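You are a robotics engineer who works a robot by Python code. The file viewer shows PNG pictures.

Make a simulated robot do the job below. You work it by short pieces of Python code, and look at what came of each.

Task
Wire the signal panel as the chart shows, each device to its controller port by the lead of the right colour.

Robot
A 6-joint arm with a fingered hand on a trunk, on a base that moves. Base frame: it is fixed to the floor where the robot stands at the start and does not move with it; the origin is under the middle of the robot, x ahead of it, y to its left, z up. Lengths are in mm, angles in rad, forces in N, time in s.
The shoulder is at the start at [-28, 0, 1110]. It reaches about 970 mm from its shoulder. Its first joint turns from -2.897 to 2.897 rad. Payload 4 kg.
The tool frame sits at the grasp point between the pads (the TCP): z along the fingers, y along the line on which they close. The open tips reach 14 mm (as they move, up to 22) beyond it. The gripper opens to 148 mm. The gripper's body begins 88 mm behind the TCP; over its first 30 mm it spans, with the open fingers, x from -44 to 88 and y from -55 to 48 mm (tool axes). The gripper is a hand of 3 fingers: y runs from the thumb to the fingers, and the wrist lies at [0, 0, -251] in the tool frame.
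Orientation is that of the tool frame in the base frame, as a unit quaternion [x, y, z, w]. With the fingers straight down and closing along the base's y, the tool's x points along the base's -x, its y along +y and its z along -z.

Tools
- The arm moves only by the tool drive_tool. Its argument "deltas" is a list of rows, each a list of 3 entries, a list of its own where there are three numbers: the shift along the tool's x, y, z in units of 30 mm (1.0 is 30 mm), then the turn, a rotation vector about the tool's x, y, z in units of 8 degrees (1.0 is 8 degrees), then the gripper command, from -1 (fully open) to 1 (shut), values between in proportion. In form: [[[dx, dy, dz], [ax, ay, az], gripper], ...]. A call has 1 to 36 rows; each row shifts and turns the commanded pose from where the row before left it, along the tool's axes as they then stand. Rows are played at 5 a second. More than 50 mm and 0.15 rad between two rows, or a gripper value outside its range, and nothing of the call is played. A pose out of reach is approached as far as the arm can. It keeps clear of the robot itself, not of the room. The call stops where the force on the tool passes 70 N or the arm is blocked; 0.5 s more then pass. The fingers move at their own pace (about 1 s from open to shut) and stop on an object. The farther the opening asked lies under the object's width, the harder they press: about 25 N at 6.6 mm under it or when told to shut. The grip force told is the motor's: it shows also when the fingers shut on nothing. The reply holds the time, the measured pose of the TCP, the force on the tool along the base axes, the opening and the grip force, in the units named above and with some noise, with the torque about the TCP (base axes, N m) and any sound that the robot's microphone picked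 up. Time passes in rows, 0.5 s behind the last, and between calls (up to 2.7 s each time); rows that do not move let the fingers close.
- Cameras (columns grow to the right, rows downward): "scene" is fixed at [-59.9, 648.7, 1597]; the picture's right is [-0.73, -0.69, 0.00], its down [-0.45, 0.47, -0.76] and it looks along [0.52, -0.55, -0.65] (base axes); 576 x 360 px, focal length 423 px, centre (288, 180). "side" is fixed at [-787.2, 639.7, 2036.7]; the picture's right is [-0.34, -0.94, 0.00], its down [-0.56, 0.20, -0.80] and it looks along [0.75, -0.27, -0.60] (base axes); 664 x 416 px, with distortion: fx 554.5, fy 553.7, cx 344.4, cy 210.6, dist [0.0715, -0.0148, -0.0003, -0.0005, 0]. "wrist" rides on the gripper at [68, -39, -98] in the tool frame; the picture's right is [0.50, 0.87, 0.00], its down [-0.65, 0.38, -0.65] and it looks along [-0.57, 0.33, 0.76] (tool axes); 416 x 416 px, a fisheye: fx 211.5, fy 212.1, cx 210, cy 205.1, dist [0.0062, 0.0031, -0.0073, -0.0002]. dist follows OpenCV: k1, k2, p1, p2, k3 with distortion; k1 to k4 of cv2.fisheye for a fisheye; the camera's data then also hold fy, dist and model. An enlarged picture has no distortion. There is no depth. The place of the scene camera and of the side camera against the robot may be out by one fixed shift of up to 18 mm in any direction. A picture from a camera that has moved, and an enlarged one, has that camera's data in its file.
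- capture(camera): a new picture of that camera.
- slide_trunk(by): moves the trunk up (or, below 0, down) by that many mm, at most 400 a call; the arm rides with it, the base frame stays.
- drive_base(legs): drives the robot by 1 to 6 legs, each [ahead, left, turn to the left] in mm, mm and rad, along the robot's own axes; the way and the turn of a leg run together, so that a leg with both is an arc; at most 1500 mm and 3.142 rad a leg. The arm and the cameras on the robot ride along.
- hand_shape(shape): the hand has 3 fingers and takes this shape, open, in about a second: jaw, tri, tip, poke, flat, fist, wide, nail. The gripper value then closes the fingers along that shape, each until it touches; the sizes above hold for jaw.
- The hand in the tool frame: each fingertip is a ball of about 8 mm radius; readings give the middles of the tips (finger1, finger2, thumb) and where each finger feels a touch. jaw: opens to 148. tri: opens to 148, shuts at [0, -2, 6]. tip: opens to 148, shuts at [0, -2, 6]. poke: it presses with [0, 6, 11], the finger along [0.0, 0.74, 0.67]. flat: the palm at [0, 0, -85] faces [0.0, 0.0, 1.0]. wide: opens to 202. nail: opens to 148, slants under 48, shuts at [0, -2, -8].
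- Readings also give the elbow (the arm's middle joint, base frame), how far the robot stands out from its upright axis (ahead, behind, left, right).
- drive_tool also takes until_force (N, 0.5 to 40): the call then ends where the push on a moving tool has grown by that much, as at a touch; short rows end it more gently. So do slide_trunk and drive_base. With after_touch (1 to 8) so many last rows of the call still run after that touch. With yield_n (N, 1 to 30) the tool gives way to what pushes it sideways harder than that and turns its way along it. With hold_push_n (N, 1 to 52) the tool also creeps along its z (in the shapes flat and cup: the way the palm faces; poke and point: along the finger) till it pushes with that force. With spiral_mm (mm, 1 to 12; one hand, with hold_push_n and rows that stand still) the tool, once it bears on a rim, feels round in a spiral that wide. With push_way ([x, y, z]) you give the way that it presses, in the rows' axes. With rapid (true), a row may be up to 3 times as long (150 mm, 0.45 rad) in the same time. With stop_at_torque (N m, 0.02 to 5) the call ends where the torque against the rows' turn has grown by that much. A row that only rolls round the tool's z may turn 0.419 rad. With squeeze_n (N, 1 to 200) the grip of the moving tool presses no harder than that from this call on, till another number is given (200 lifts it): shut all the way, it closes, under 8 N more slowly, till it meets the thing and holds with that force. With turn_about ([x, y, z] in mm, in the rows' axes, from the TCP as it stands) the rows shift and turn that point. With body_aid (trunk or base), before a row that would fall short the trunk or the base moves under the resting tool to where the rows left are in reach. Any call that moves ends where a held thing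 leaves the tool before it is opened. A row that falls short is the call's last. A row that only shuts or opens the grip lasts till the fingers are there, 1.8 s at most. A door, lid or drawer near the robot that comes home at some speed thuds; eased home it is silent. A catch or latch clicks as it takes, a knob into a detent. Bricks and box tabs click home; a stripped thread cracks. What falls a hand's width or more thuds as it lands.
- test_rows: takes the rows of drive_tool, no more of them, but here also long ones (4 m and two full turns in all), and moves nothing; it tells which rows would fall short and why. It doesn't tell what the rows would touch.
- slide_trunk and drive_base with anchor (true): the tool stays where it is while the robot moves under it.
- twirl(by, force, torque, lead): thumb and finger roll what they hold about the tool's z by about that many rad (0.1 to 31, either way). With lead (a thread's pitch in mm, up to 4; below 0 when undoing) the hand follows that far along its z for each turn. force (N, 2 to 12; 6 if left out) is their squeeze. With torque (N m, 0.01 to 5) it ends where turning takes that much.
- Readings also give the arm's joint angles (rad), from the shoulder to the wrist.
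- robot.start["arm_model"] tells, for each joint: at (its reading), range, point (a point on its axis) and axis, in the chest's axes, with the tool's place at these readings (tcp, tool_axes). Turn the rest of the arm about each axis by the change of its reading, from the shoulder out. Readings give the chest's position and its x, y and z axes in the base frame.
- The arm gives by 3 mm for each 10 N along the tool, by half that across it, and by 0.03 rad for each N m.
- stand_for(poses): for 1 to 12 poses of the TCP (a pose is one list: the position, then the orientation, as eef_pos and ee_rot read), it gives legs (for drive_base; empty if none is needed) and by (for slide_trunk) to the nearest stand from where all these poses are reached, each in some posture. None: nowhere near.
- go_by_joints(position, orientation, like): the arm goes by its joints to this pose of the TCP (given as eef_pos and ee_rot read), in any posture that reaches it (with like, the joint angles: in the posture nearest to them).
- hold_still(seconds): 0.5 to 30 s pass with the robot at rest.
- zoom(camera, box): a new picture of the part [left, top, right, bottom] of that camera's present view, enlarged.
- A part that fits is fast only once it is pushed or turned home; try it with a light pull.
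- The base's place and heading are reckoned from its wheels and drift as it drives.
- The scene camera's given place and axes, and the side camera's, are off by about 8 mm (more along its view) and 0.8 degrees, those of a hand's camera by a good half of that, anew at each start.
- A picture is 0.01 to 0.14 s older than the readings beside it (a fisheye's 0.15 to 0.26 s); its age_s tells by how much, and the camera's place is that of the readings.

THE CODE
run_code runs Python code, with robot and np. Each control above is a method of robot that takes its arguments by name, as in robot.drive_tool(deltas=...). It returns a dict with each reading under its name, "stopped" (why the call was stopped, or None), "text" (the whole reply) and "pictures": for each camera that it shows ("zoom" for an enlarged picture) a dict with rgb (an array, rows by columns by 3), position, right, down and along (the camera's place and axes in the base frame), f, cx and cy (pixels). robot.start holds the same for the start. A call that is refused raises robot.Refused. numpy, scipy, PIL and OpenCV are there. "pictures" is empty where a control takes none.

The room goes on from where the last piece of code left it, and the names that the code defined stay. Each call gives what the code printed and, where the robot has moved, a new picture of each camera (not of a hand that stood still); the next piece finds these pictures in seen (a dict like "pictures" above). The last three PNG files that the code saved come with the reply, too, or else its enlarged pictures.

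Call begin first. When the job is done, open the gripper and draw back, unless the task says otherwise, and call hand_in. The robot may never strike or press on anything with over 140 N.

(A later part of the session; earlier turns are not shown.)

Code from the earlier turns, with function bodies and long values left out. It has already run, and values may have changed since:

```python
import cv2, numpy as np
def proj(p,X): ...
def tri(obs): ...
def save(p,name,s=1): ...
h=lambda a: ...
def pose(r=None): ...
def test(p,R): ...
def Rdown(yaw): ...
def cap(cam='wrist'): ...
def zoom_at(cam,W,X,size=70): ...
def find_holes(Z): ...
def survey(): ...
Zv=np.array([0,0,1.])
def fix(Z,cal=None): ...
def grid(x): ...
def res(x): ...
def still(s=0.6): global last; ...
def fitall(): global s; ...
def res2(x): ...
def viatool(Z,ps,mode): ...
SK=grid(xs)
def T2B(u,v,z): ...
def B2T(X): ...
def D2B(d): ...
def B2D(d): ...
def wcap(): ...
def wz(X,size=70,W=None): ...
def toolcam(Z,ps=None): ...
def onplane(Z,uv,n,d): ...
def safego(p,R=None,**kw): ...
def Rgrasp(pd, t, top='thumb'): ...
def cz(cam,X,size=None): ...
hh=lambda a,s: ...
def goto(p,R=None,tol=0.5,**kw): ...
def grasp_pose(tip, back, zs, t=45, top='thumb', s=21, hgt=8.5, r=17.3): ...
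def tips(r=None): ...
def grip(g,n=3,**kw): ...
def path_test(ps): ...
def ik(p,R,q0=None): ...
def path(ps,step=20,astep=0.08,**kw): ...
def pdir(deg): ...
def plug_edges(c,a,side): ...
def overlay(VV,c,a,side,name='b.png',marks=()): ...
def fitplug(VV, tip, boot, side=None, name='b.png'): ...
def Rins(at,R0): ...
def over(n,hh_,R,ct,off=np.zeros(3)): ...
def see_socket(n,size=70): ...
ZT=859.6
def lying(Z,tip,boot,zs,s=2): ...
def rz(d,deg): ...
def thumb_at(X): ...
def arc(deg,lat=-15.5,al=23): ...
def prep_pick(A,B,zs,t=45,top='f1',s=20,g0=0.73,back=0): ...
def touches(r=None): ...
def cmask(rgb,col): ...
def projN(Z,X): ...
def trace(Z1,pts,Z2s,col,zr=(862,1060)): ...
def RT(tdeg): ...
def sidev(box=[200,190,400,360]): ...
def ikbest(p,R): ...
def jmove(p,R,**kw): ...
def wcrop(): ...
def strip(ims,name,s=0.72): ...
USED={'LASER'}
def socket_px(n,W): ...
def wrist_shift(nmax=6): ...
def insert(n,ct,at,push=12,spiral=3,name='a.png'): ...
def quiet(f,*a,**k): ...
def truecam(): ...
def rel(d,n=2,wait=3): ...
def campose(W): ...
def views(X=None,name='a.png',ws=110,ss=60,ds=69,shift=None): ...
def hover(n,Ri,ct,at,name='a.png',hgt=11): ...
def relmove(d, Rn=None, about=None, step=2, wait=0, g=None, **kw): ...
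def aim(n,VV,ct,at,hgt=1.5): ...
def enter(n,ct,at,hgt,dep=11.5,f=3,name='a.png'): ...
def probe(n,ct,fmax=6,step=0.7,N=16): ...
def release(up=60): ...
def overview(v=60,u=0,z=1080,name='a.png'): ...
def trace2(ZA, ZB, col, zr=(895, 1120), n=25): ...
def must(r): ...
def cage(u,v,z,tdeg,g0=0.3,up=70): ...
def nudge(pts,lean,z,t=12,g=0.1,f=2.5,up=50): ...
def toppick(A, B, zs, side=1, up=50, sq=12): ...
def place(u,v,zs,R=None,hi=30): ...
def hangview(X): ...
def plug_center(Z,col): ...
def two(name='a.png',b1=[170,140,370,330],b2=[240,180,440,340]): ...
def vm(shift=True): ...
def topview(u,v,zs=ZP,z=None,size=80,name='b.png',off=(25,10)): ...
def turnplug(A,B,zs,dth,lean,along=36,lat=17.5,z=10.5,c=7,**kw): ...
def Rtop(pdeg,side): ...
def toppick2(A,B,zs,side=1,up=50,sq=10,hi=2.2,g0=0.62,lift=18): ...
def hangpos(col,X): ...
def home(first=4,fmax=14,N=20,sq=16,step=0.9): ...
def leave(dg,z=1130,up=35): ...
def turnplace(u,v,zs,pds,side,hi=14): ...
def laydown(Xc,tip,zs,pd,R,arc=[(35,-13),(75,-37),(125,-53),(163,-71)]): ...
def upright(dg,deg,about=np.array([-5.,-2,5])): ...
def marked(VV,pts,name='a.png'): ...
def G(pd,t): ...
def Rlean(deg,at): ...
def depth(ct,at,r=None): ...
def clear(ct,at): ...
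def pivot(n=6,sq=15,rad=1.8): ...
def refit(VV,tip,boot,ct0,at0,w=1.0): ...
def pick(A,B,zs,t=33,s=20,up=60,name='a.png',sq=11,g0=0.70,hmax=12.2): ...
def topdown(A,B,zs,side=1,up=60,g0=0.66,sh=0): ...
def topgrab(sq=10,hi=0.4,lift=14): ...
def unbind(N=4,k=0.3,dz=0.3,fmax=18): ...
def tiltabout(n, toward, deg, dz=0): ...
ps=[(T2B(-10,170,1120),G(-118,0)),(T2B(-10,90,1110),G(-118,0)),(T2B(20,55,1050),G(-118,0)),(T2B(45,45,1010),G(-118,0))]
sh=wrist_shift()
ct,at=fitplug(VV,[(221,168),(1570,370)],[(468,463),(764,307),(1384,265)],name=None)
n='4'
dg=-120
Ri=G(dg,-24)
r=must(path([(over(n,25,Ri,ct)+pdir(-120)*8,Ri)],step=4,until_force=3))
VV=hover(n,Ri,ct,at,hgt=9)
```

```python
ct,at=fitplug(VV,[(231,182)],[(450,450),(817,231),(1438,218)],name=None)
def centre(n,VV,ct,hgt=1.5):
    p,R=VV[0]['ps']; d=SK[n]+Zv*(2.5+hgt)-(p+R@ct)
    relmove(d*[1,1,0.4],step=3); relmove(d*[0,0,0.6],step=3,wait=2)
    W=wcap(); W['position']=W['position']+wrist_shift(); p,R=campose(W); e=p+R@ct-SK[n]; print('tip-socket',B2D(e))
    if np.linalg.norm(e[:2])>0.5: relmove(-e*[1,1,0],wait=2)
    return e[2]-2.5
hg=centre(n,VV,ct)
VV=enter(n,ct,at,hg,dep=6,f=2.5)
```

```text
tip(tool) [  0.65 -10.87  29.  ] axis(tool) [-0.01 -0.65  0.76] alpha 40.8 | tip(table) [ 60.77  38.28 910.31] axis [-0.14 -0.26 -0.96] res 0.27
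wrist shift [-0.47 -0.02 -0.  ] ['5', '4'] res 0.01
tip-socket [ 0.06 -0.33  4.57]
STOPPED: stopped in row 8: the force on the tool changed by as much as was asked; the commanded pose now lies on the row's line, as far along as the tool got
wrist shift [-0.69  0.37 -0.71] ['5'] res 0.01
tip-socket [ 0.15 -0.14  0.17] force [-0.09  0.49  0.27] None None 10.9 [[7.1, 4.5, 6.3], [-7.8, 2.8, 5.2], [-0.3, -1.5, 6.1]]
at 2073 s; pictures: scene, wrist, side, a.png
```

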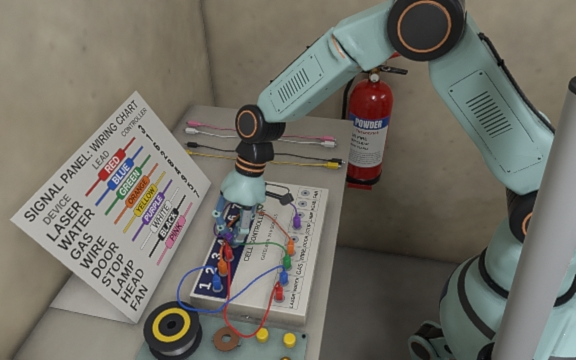

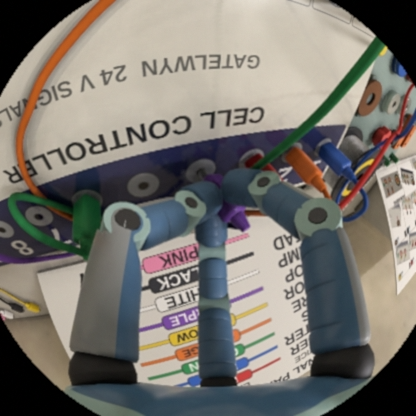

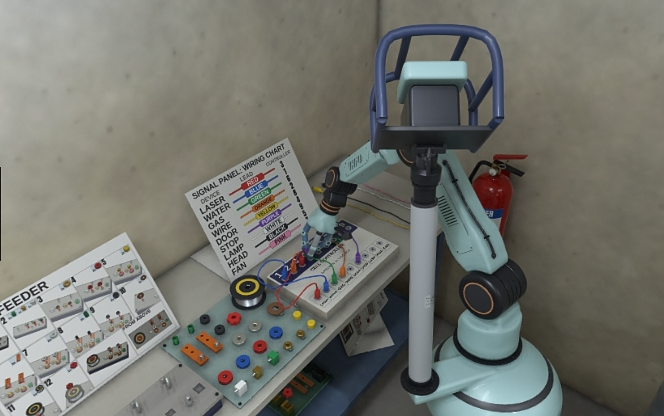

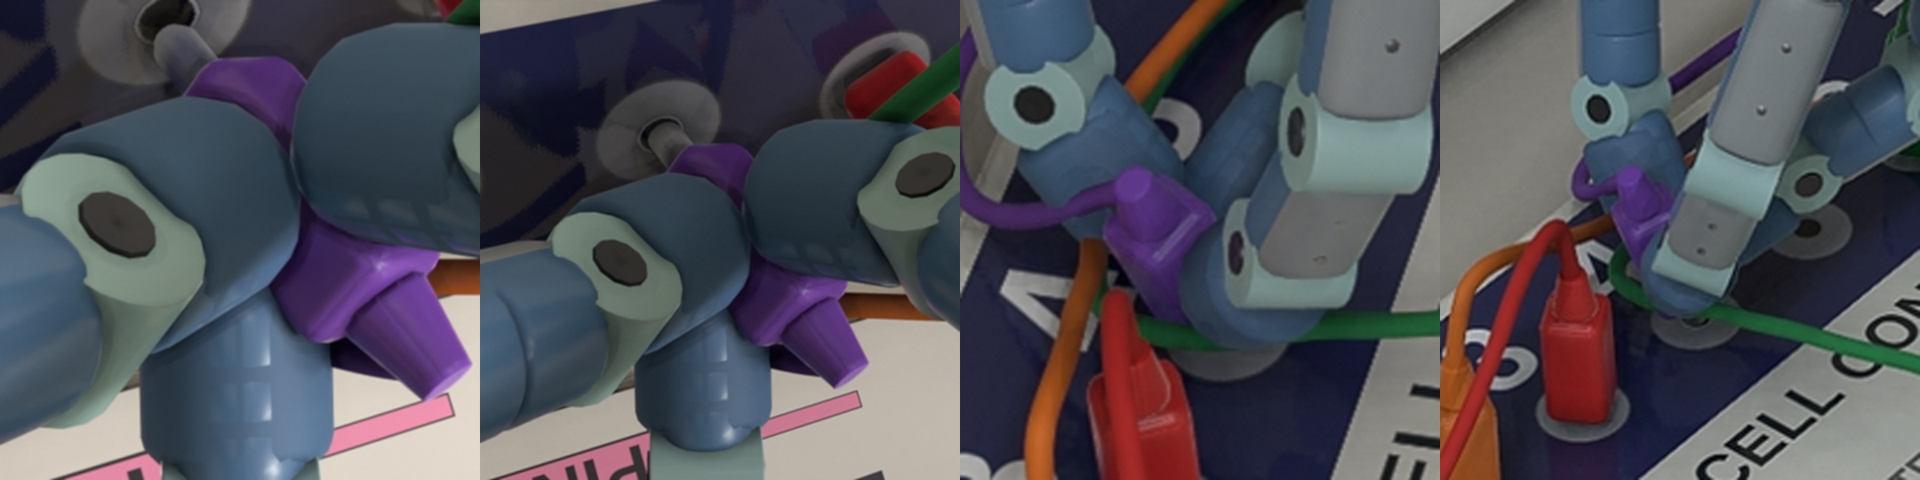

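```python
def swing(dg,dist,push=1.5):
    r=relmove(-Zv*push,step=0.8,wait=2); print('push',B2D(np.array(r['mean force'])))
    p0,R0=pose(); N=int(round(dist/1.5))
    for i in range(N):
        r=relmove(pdir(dg)*dist/N-Zv*0.1,step=1.6,wait=2); print(i,B2D(r['eef_pos']-p0).round(1),B2D(np.array(r['mean force'])),r.get('heard'),r['grasp_force'])
        if r['stopped']: break
def check(n):
    VV=views(SK[n]+Zv*22,None,shift=wrist_shift(),ws=130); marked(VV,[SK[n]+Zv*z for z in (0,30,40,45)]); return VV
swing(dg,9.5)
VV=check(n)
```

```text
push [ 0.15 -0.14  2.75]
0 [-1.   0.6  0.2] [0.75 0.97 2.55] None 11.1
1 [-2.3 -0.8  1.6] [0.17 1.75 2.72] None 10.8
2 [-1.6 -2.8  1.3] [0.81 1.56 2.21] None 10.8
3 [-4.  -3.7  0. ] [0.22 1.9  2.94] None 10.5
4 [-4.2 -4.7  0.8] [0.95 1.8  2.6 ] None 11.6
5 [-6.6 -6.3 -0.9] [0.21 1.62 2.26] None 11.3
wrist shift [0. 0. 0.] [] res None
at 2078 s; pictures: scene, wrist, side, a.png
```

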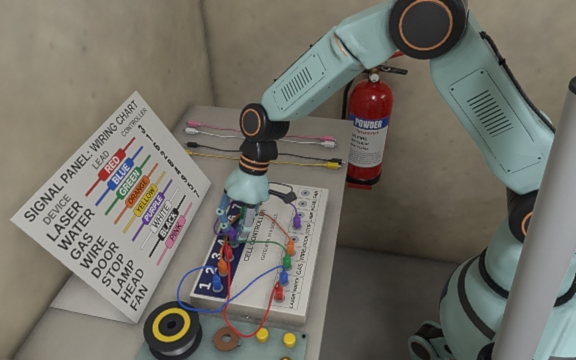

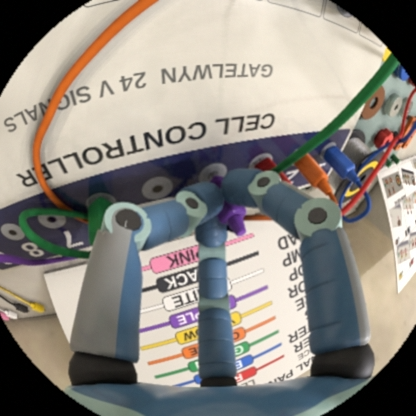

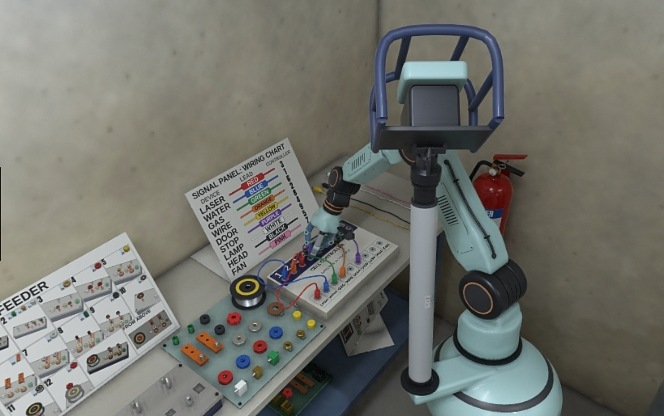

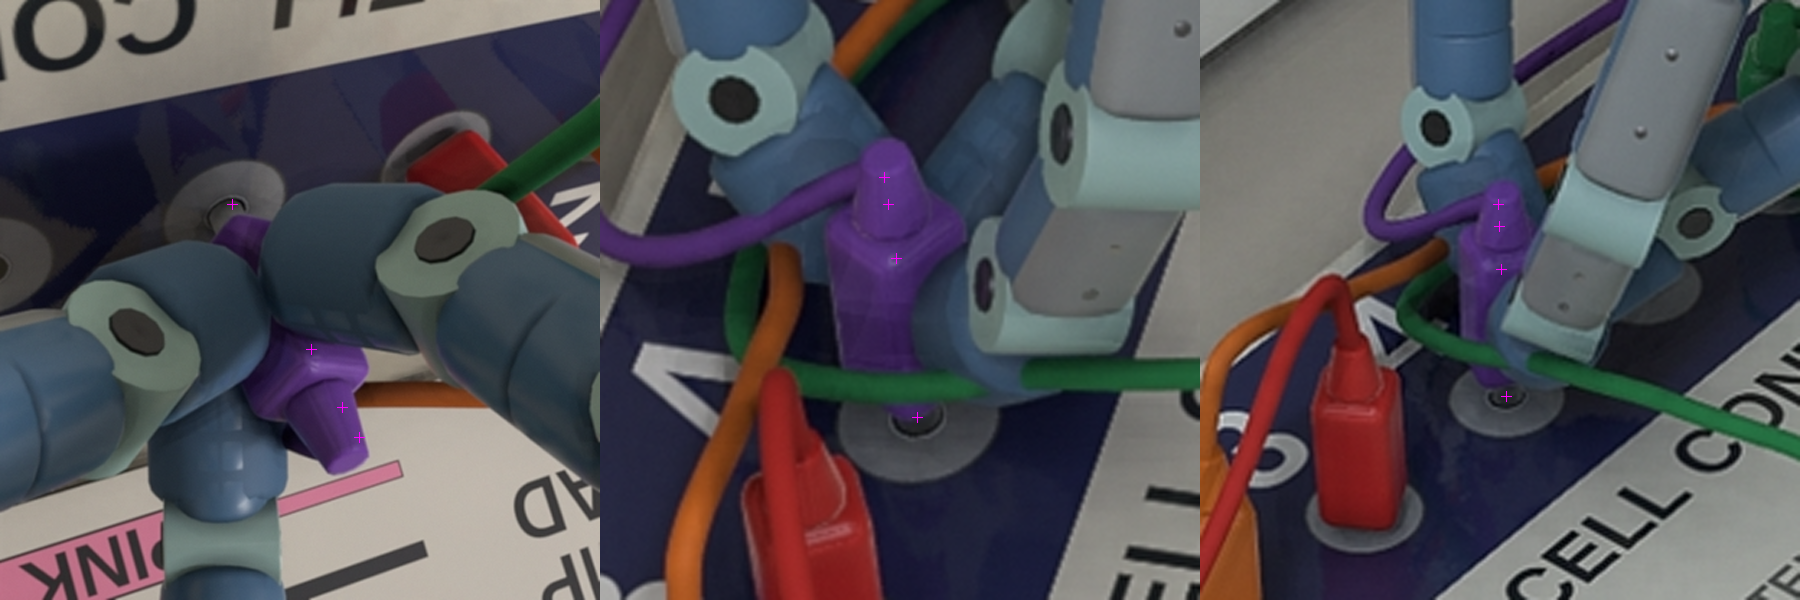

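```python
def bootpos(n,VV,pts,sock=None):
    VV=[dict(Z) for Z in VV]
    if sock is not None:
        Z=VV[0]; e=np.array(sock)-proj(Z,SK[n]); d=np.linalg.norm(SK[n]-Z['position'])
        Z['position']=Z['position']-(np.array(Z['right'])*e[0]+np.array(Z['down'])*e[1])*d/Z['f']
    X,res=tri([(VV[int(q[0]//600)],np.array([q[0]%600,q[1]],float)) for q in pts]); d=B2D(X-SK[n])
    print('boot-socket',d,'tilt',np.rad2deg(np.arctan2(np.hypot(d[0],d[1]),d[2]+2)).round(1),'toward',np.rad2deg(np.arctan2(d[1],d[0])).round(0),res); return d
d=bootpos(n,VV,[(347,457),(883,153),(1501,192)],sock=(227,211))
```

```text
boot-socket [ 0.48 -1.73 46.49] tilt 2.1 toward -74.0 [0.51, 0.56, 0.19]
at 2078 s; pictures: none, as the robot has not moved
```

```python
hd=home(first=3,sq=15,fmax=14)
VV=check(n)
```

```text
first -1.7 [0.71 0.83 5.74] None 14.4 [[7.4, 4.1, 5.4], [-6.7, 2.9, 5.2], [-0.2, 0.6, 3.6]]
0 -1.7 [0.71 0.59 5.89] None 14.7 [[6.8, 3.6, 4.7], [-5.9, 3.3, 4.7], [0.7, 1.2, 3.6]]
1 -2.9 [0.84 0.42 7.28] None 14.3 [[6.7, 4.1, 5.2], [-7.2, 3.0, 4.3], [0.3, 0.7, 3.9]]
2 -3.0 [0.21 1.32 7.84] None 14.6 [[7.2, 3.7, 5.4], [-6.9, 3.7, 4.9], [-0.9, 1.2, 4.7]]
3 -2.7 [-0.22  0.83  8.53] None 15.0 [[6.8, 3.4, 5.1], [-7.0, 3.3, 5.1], [0.3, 1.1, 4.4]]
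4 -3.0 [-0.2   1.11  9.35] None 14.9 [[7.0, 4.0, 4.9], [-7.6, 3.8, 5.4], [-0.2, 2.1, 3.2]]
5 -4.3 [-0.14  1.37 10.73] None 15.3 [[7.7, 3.7, 4.6], [-6.5, 3.0, 4.8], [0.0, 1.6, 2.5]]
6 -4.5 [-0.1   0.24 11.48] None 15.2 [[6.6, 4.3, 5.5], [-6.4, 3.3, 5.5], [0.1, 1.7, 2.8]]
7 -5.1 [-1.1   0.52 13.27] None 15.0 [[6.7, 4.6, 4.8], [-6.9, 3.9, 3.8], [-0.5, 2.1, 2.8]]
8 -5.4 [-0.4   0.08 13.67] None 14.9 [[7.0, 4.1, 5.1], [-6.8, 3.4, 4.9], [-0.4, 2.5, 2.9]]
9 -8.4 [-1.05  0.03 12.32] snap 15.4 [[7.6, 4.5, 5.3], [-6.4, 2.8, 5.4], [0.3, 3.0, 2.3]]
wrist shift [0. 0. 0.] [] res None
at 2086 s; pictures: scene, wrist, side, a.png
```

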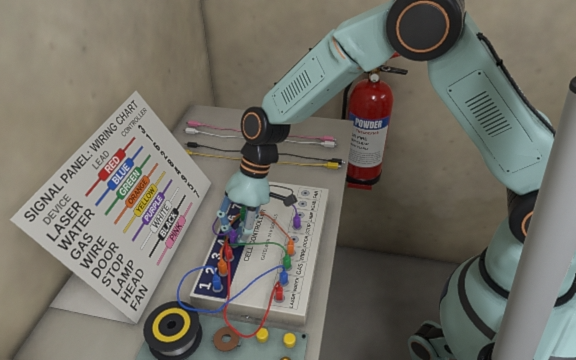

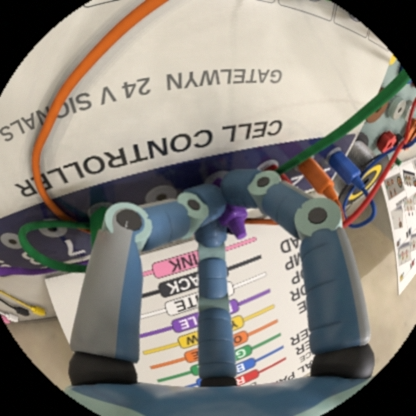

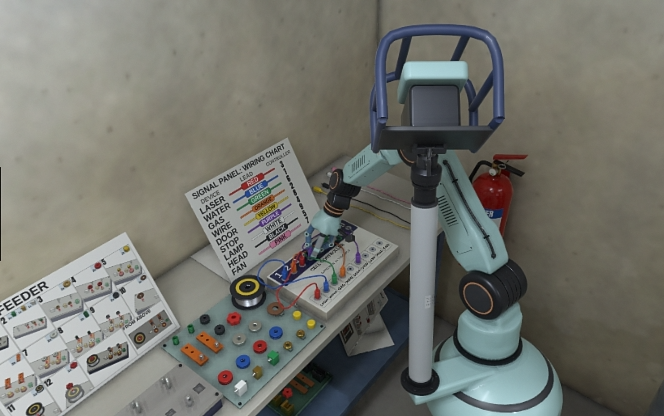

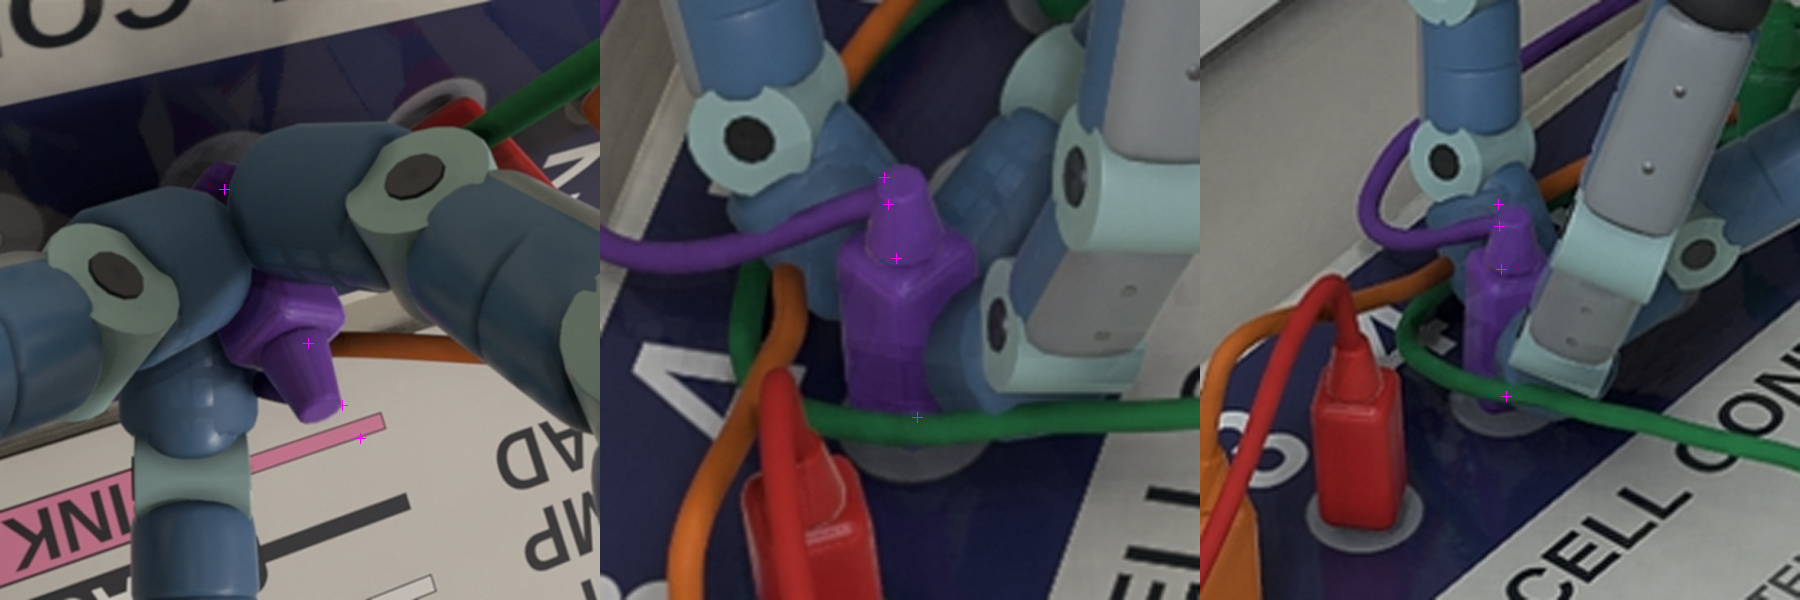

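```python
USED.add('4'); r=leave(-120)
Z,D=overview(v=-30,u=0,z=1130)
```

```text
eased [-0.09, 1.38, 3.23] None
0.0 [[16.2, 9.6, 6.1], [-17.0, 8.5, 5.8], [0.4, -18.2, 6.3]] [None, None, [0.1, -19.5, 15.0]] [-0.03, 0.4, 1.66] None
None None
None None
None None
at 2104 s; pictures: scene, wrist, side, a.png
```

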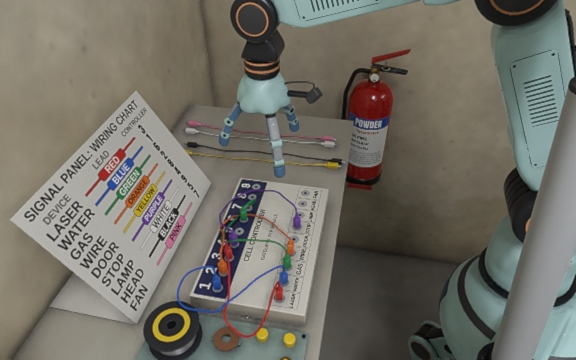

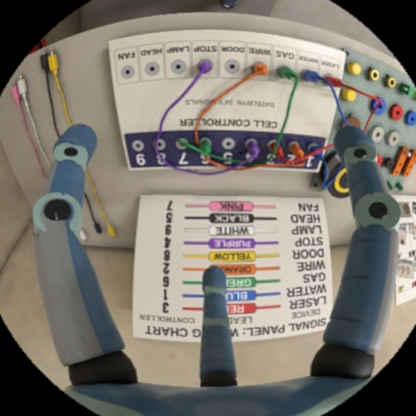

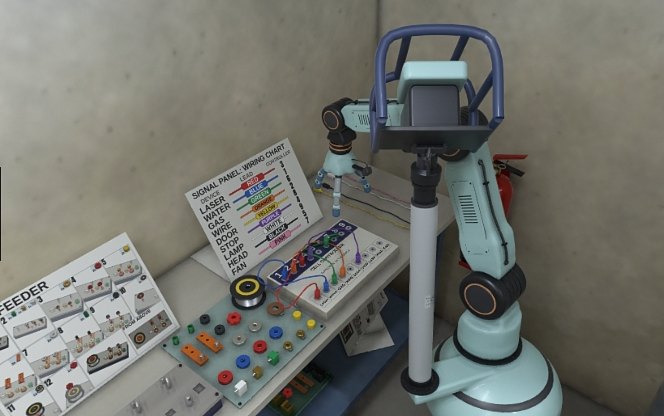

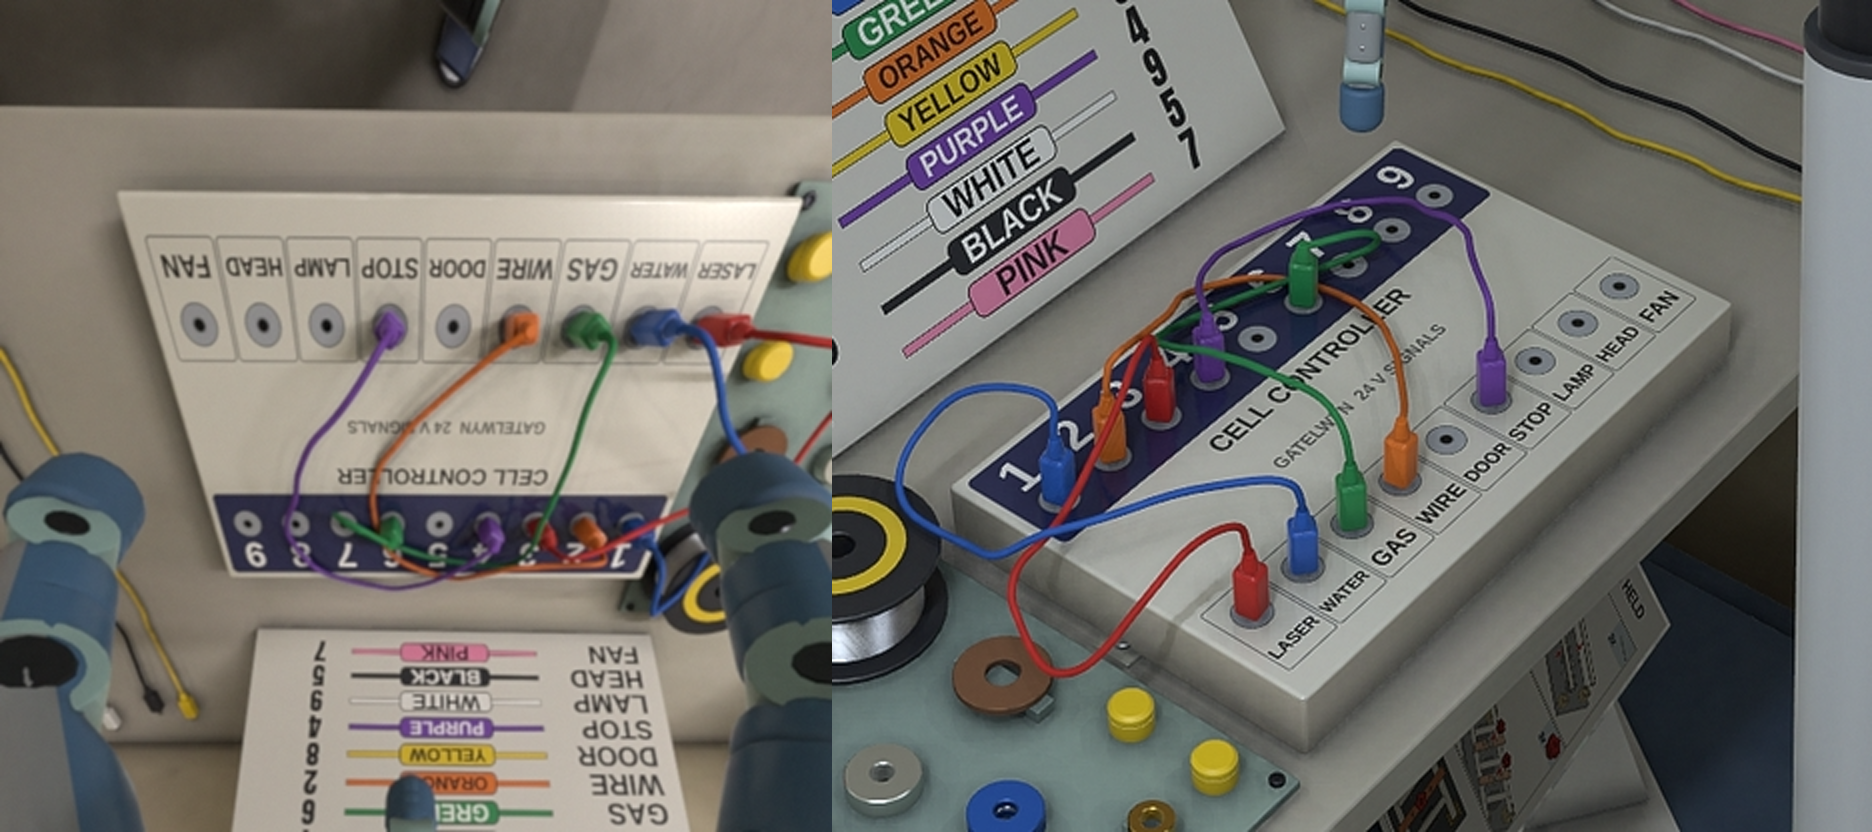

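```python
def seat(names,name='a.png',size=62):
    W=wcap(); rows=[]
    for cam in ('scene','side'):
        row=[]
        for n in names:
            X=SK[n]+Zv*22; Z=cz(cam,X,size); im=Z['rgb']; k=3
            u,v=proj(Z,X); H,Wd=im.shape[:2]; hw=int(Z['f']*26/np.linalg.norm(X-Z['position'])); hh_=int(hw*1.15)
            l=int(np.clip(u-hw,0,Wd-2*hw)); t=int(np.clip(v-hh_,0,H-2*hh_)); k=300/(2*hw)
            c=cv2.resize(im[t:t+2*hh_,l:l+2*hw],(300,345),interpolation=cv2.INTER_CUBIC); ky=345/(2*hh_)
            for z in (0,30,40):
                q=proj(Z,SK[n]+Zv*z); cv2.drawMarker(c,(int(round((q[0]-l+.5)*k-.5)),int(round((q[1]-t+.5)*ky-.5))),(0,255,255),cv2.MARKER_CROSS,9,1)
            cv2.putText(c,n,(4,18),cv2.FONT_HERSHEY_SIMPLEX,0.6,(255,255,0),1); row.append(c)
        rows.append(np.hstack(row))
    save(np.vstack(rows),name)
seat(['3','4','6','STOP','WIRE','GAS'])
Z=topview(-120,-320,ZT,z=ZT+140,size=130,off=(45,10))
```

```text
at 2110 s; pictures: scene, wrist, side, a.png, b.png
```

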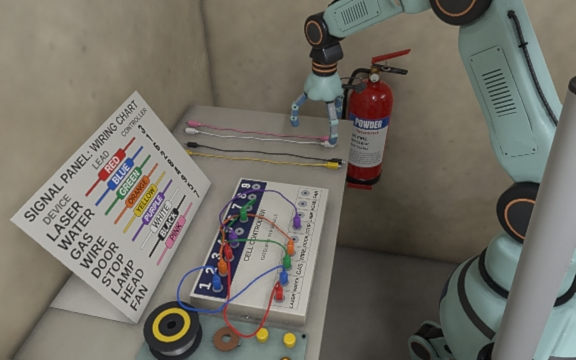

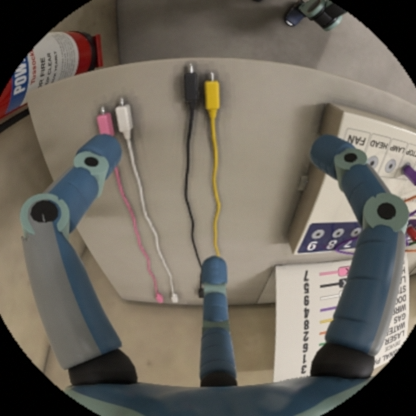

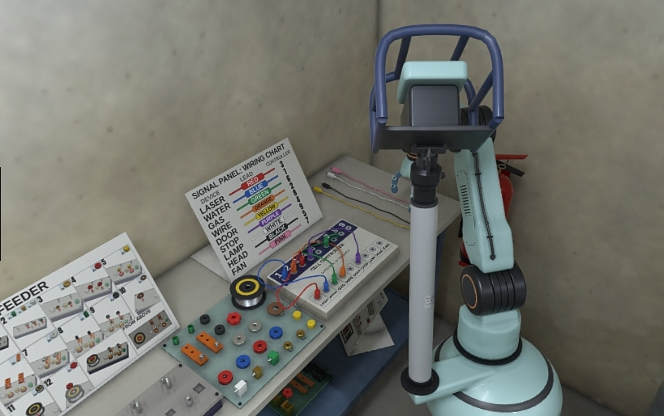

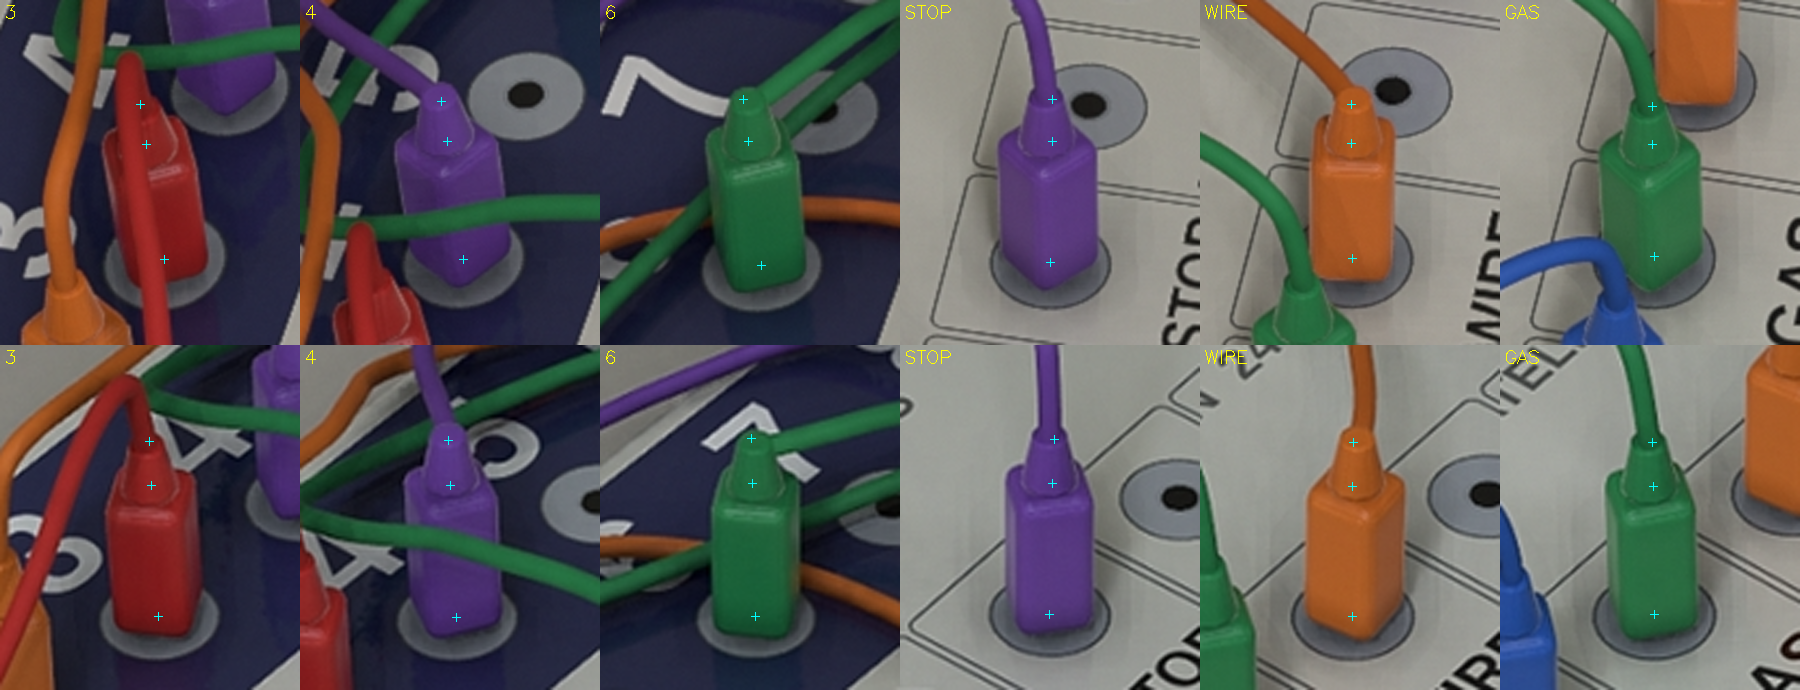

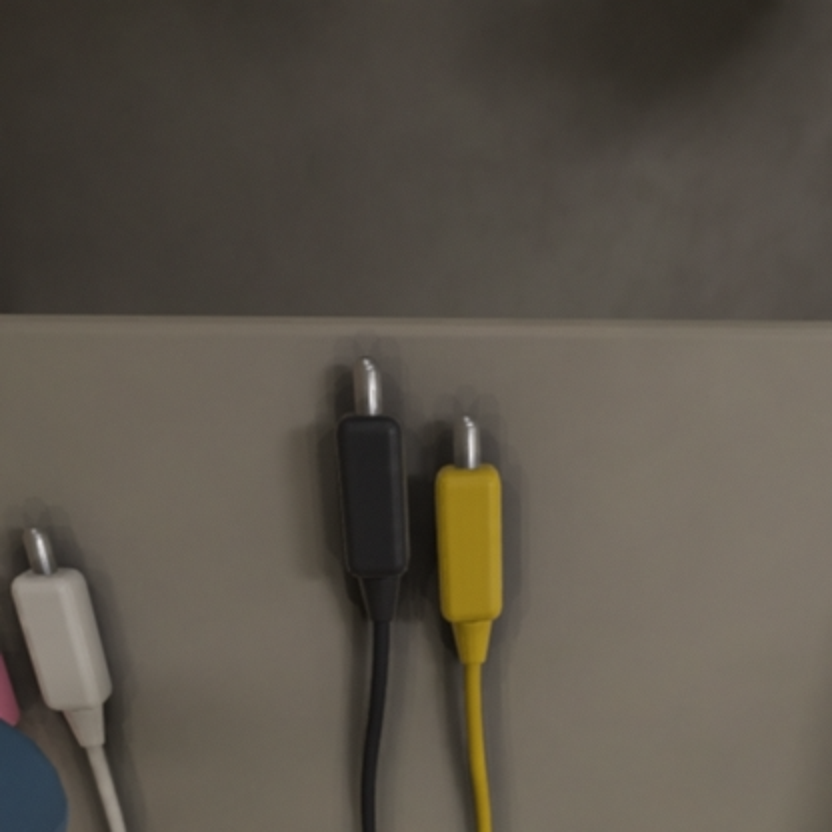

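```python
Ab,Bb=lying(Z,(366,356),(381,621),ZT)
A,B=lying(Z,(467,416),(474,662),ZT)
c=B2T((A+B)/2); cb=B2T((Ab+Bb)/2); print(c,cb)
v0=(c[1]+cb[1])/2
a=nudge([(c[0]+2,v0),(c[0]+2,v0+25),(c[0]+4,v0+52)],90,ZT+16.5,f=2.0)
Z=topview(-110,-290,ZT,z=ZT+140,size=130,off=(45,10))
```

```text
tip [-148.21 -332.54  866.4 ] boot [ -98.27 -332.16  866.4 ] len 49.9 dir -179.6
tip [-138.43 -311.96  866.4 ] boot [ -89.   -309.69  866.4 ] len 49.5 dir -177.4
[-113.72 -310.83  866.4 ] [-123.24 -332.35  866.4 ]
(array([ 0.15,  0.53,  0.  ,  1.79, -0.26,  0.56,  1.07]), np.float64(0.0))
STOPPED: stopped in row 10: the force on the tool changed by as much as was asked; the commanded pose now lies on the row's line, as far along as the tool got
[-113.65 -323.36  880.16] [None, None, array([-113.7, -325.6,  872.5])]
[-109.95 -271.66  879.18] [] [-0.6, -0.3, 0.2]
at 2137 s; pictures: scene, wrist, side, b.png
```

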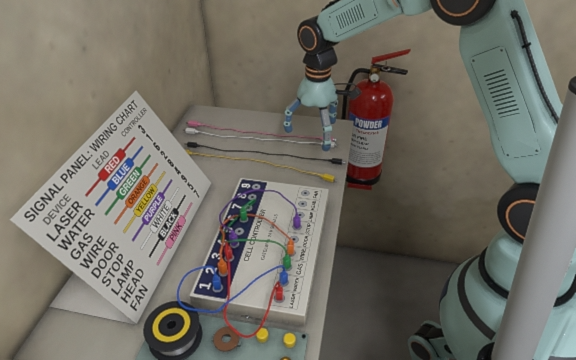

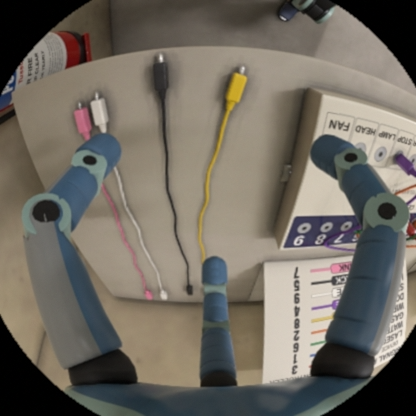

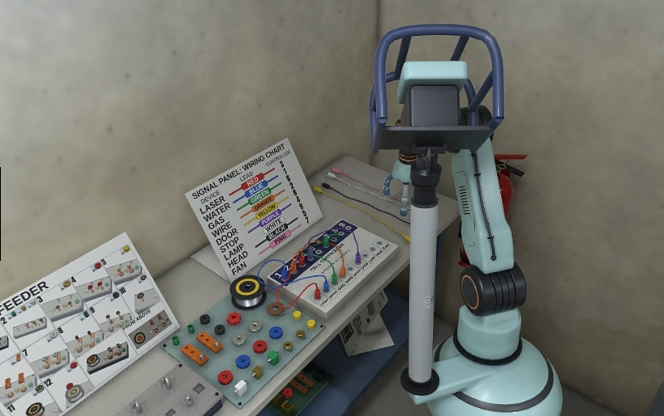

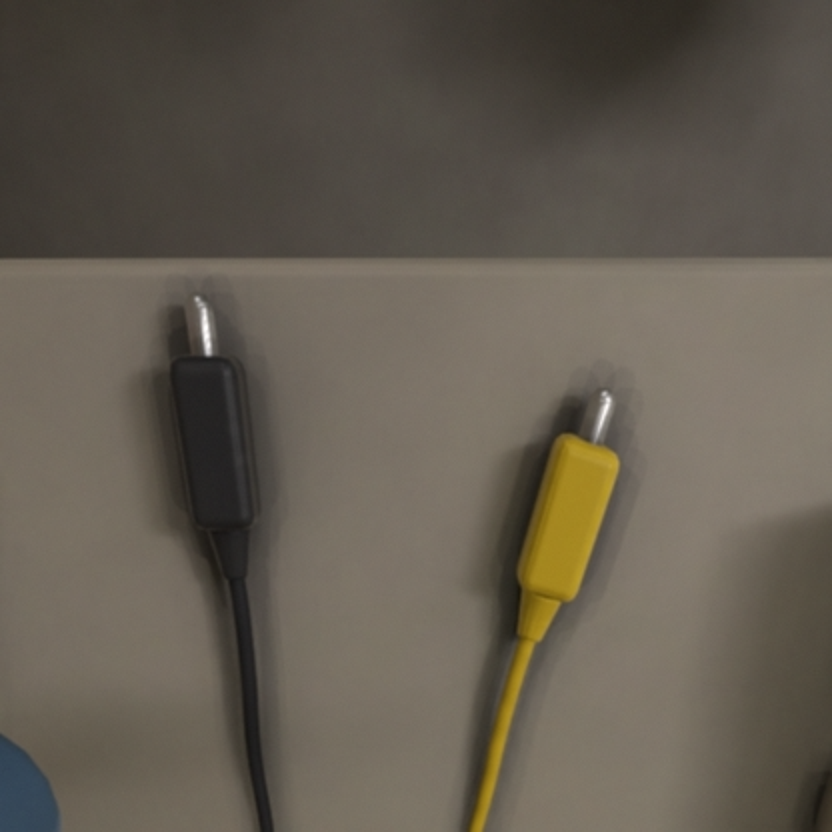

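```python
A,B=lying(Z,(606,389),(528,640),ZT)
c=B2T((A+B)/2)
Z=topview(c[0],c[1],ZT,size=80)
```

```text
tip [-133.79 -252.02  866.4 ] boot [ -85.31 -265.27  866.4 ] len 50.3 dir 164.7
at 2139 s; pictures: scene, wrist, side, b.png
```

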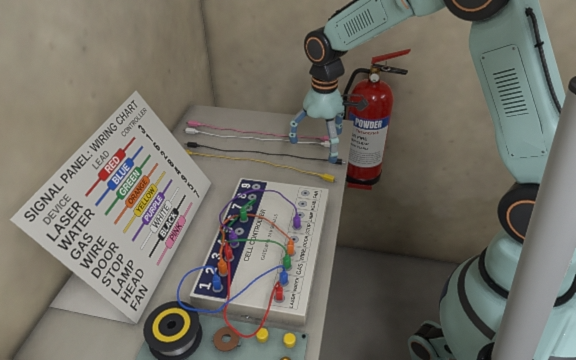

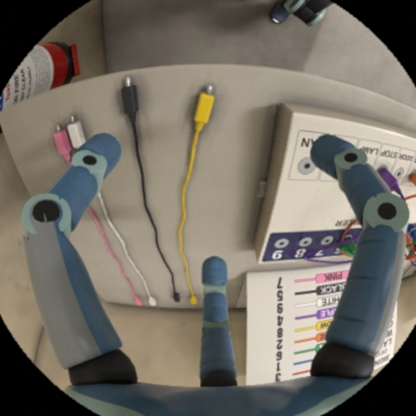

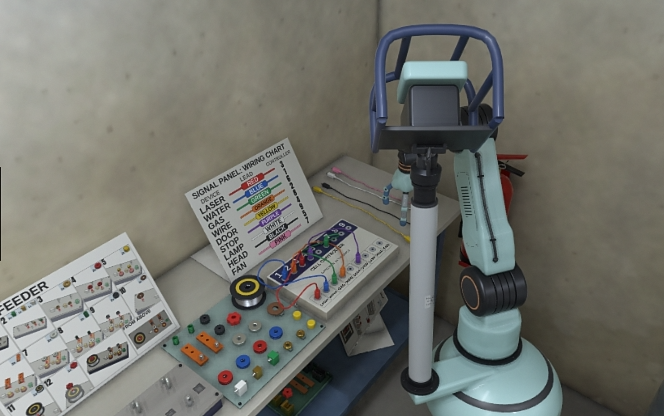

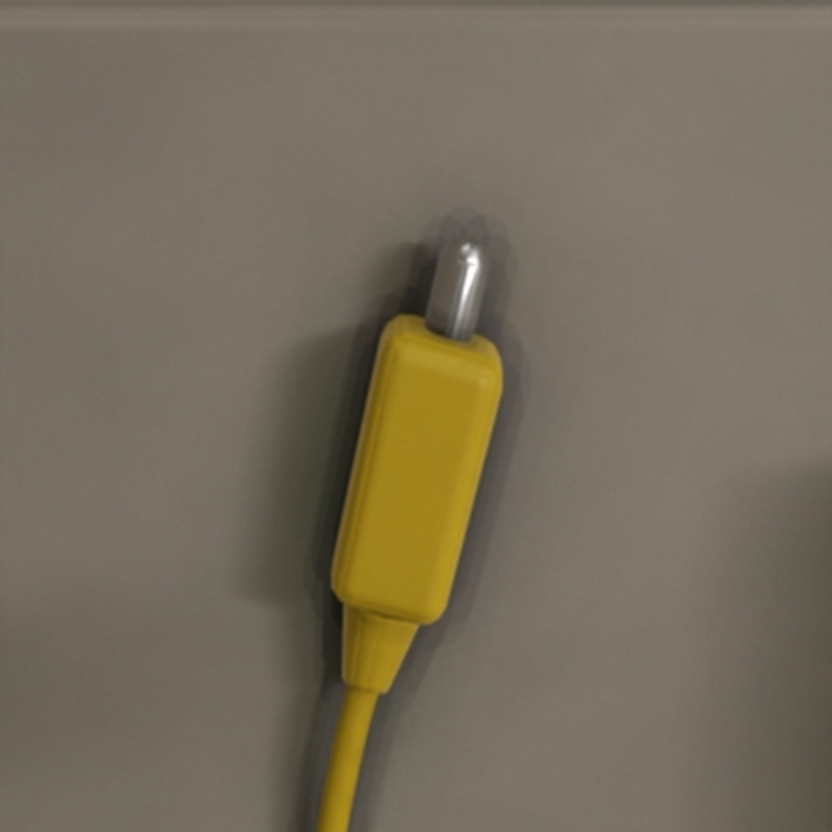

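```python
A,B=lying(Z,(467,238),(364,690),ZT)
TOP='f1'
pick(A,B,ZT,t=33,s=20.3,sq=11,up=60)
```

```text
tip [-132.47 -252.87  866.4 ] boot [ -84.   -265.88  866.4 ] len 50.2 dir 165.0
ik [-0.02  0.82  0.    1.34 -0.16  1.4  -2.31] 0.0
STOPPED: stopped in row 11: the force on the tool changed by as much as was asked; the commanded pose now lies on the row's line, as far along as the tool got
down [24.46 10.05  9.48] [None, None, array([-107.1, -276.6,  858.7])] [0.8, -0.3, 1.6]
pinch 4.1 [np.float64(12.7), np.float64(10.2), np.float64(10.5)]
held 10.7 [[9.9, 5.6, 6.1], [-12.0, 7.6, 6.0], [-0.2, -13.3, 5.9]] [[7.4, 6.9, 13.7], [-8.9, 4.6, 5.9], [-2.8, -9.5, 5.6]]
at 2154 s; pictures: scene, wrist, side, a.png
```

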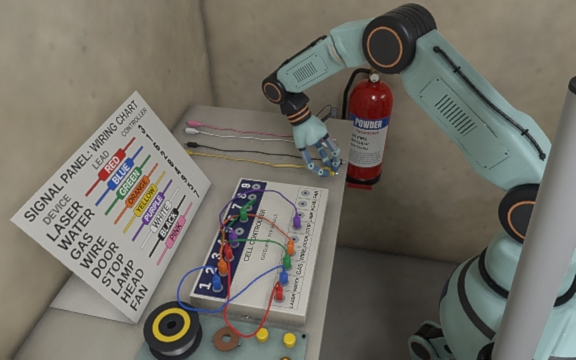

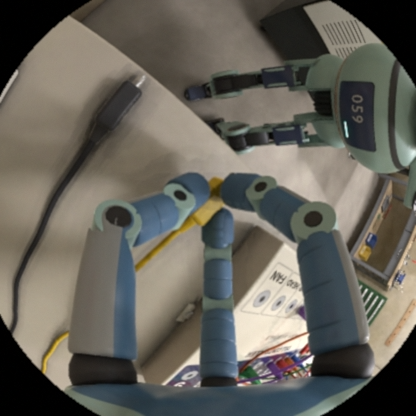

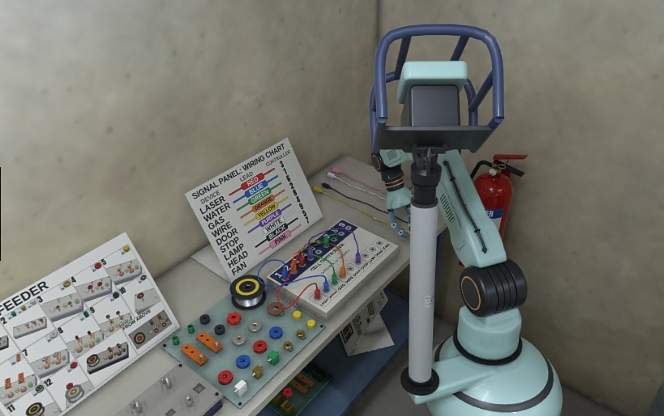

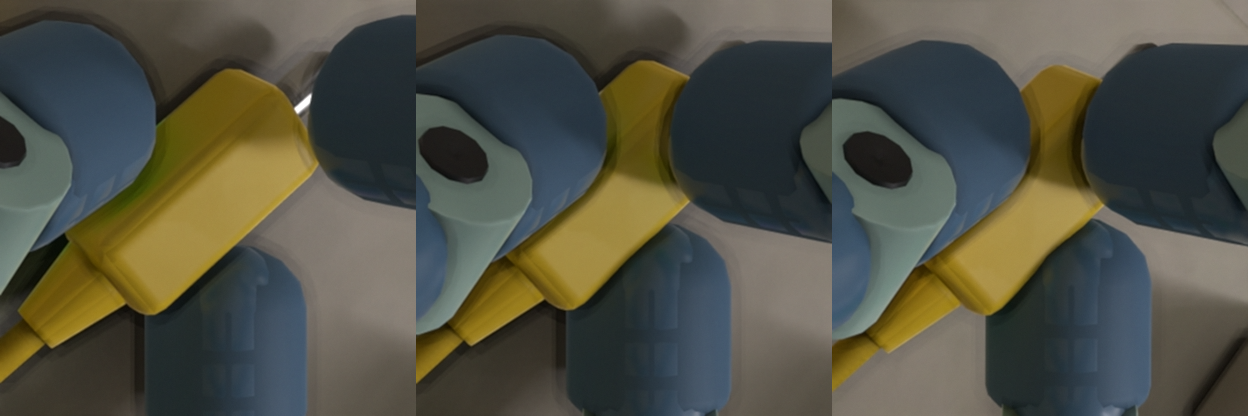

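```python
ps=[(T2B(-70,-257,950),G(166,20)),(T2B(-20,-250,1080),G(162,3)),(T2B(10,-245,1200),G(152,-10)),(T2B(55,-238,1230),G(142,-14)),(T2B(72,-230,1260),G(132,-16)),(T2B(62,-222,1288),G(122,-16))]
print(path_test(ps))
r=must(path(ps[:3],step=10,astep=0.06)); print(r['grasp_force'],r.get('touch'),r.get('heard'),r['wrist_force'])
r=must(path(ps[3:],step=5,astep=0.05)); print(r['grasp_force'],r.get('touch'),r.get('heard'),r['wrist_force'])
still(15)
X=T2B(97,-280,918); Xc=hangpos('yellow',X)
```

```text
every row is in reach
fingertips at the last pose, as now bent (base frame): [[567.0, 96.0, 1278.0], [588.0, 100.0, 1283.0], [578.0, 78.0, 1283.0]]
11.8 [[7.4, 6.4, 13.9], [-8.6, 2.7, 6.2], [-2.8, -9.0, 5.6]] None [0.4, 0.1, 0.2]
11.2 [[6.2, 7.2, 13.8], [-8.7, 2.7, 6.0], [-2.6, -8.6, 6.0]] None [0.8, 0.3, 0.2]
[ 102.82 -282.04  921.69] [0.25, 0.25]
at 2182 s; pictures: scene, wrist, side, a.png
```

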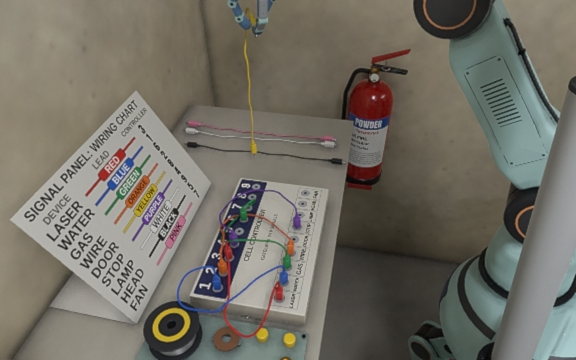

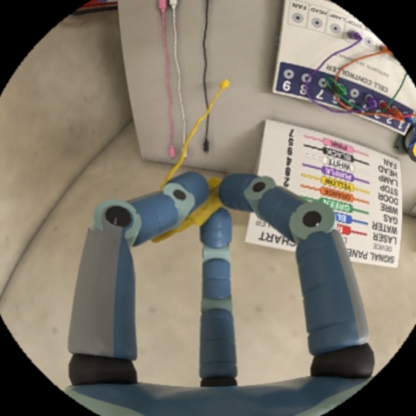

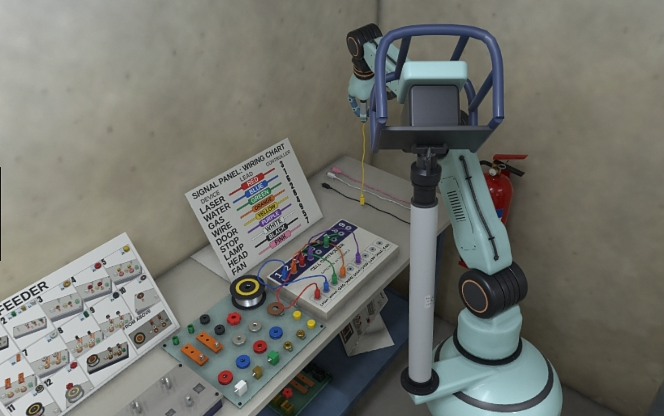

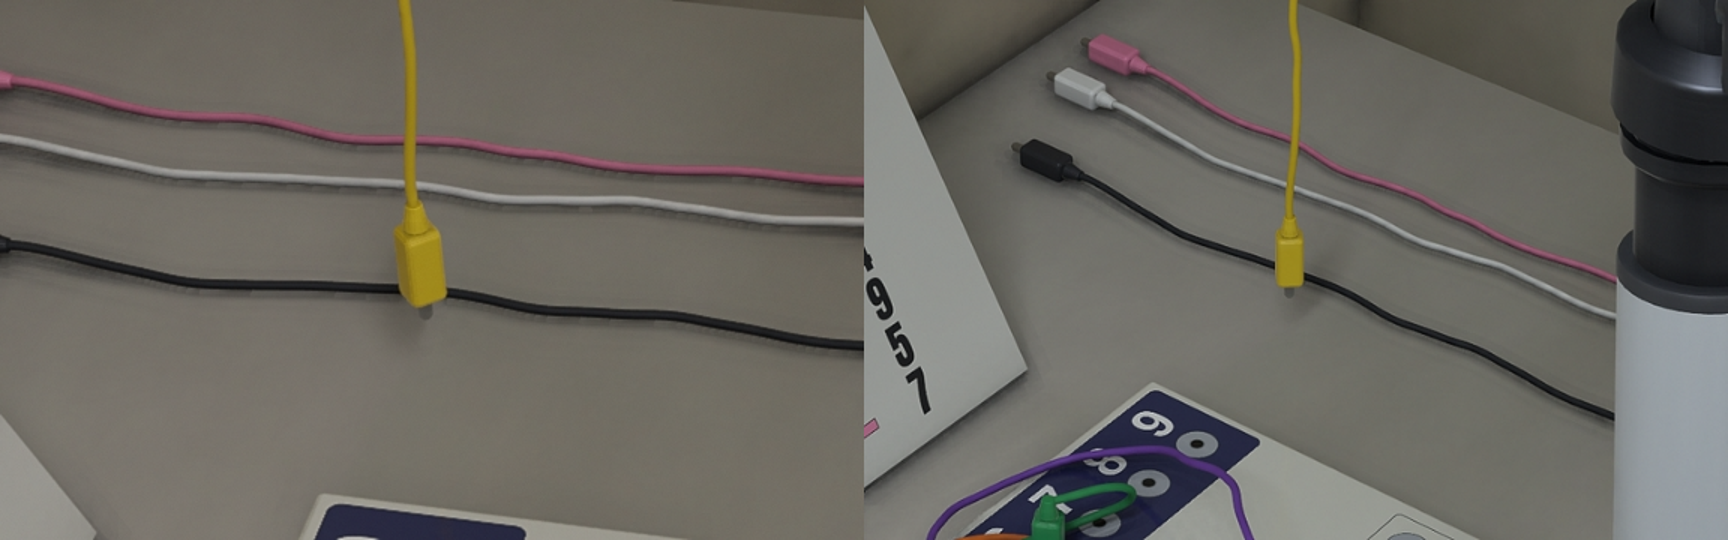

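```python
R=pose()[1]
laydown(Xc,(105,-297),ZT,112,R)
two('b.png',b1=[150,60,400,300],b2=[250,110,470,320])
ps=[(T2B(-33,-27,1100),G(121,-9)),(T2B(-58,6,1035),G(120,-3)),(T2B(-66,5,1000),G(120,0))]
r=must(path(ps,step=8,astep=0.06)); print(r['grasp_force'],r.get('touch'),r.get('heard'))
two('a.png',b1=[150,60,400,300],b2=[250,110,470,320])
```

```text
[   1.74  -87.64 1179.9 ] 10.4 None
11.2 [[7.0, 4.2, 14.1], [-10.4, 3.3, 6.5], [-3.1, -9.6, 5.5]] None
at 2196 s; pictures: scene, wrist, side, b.png, a.png
```

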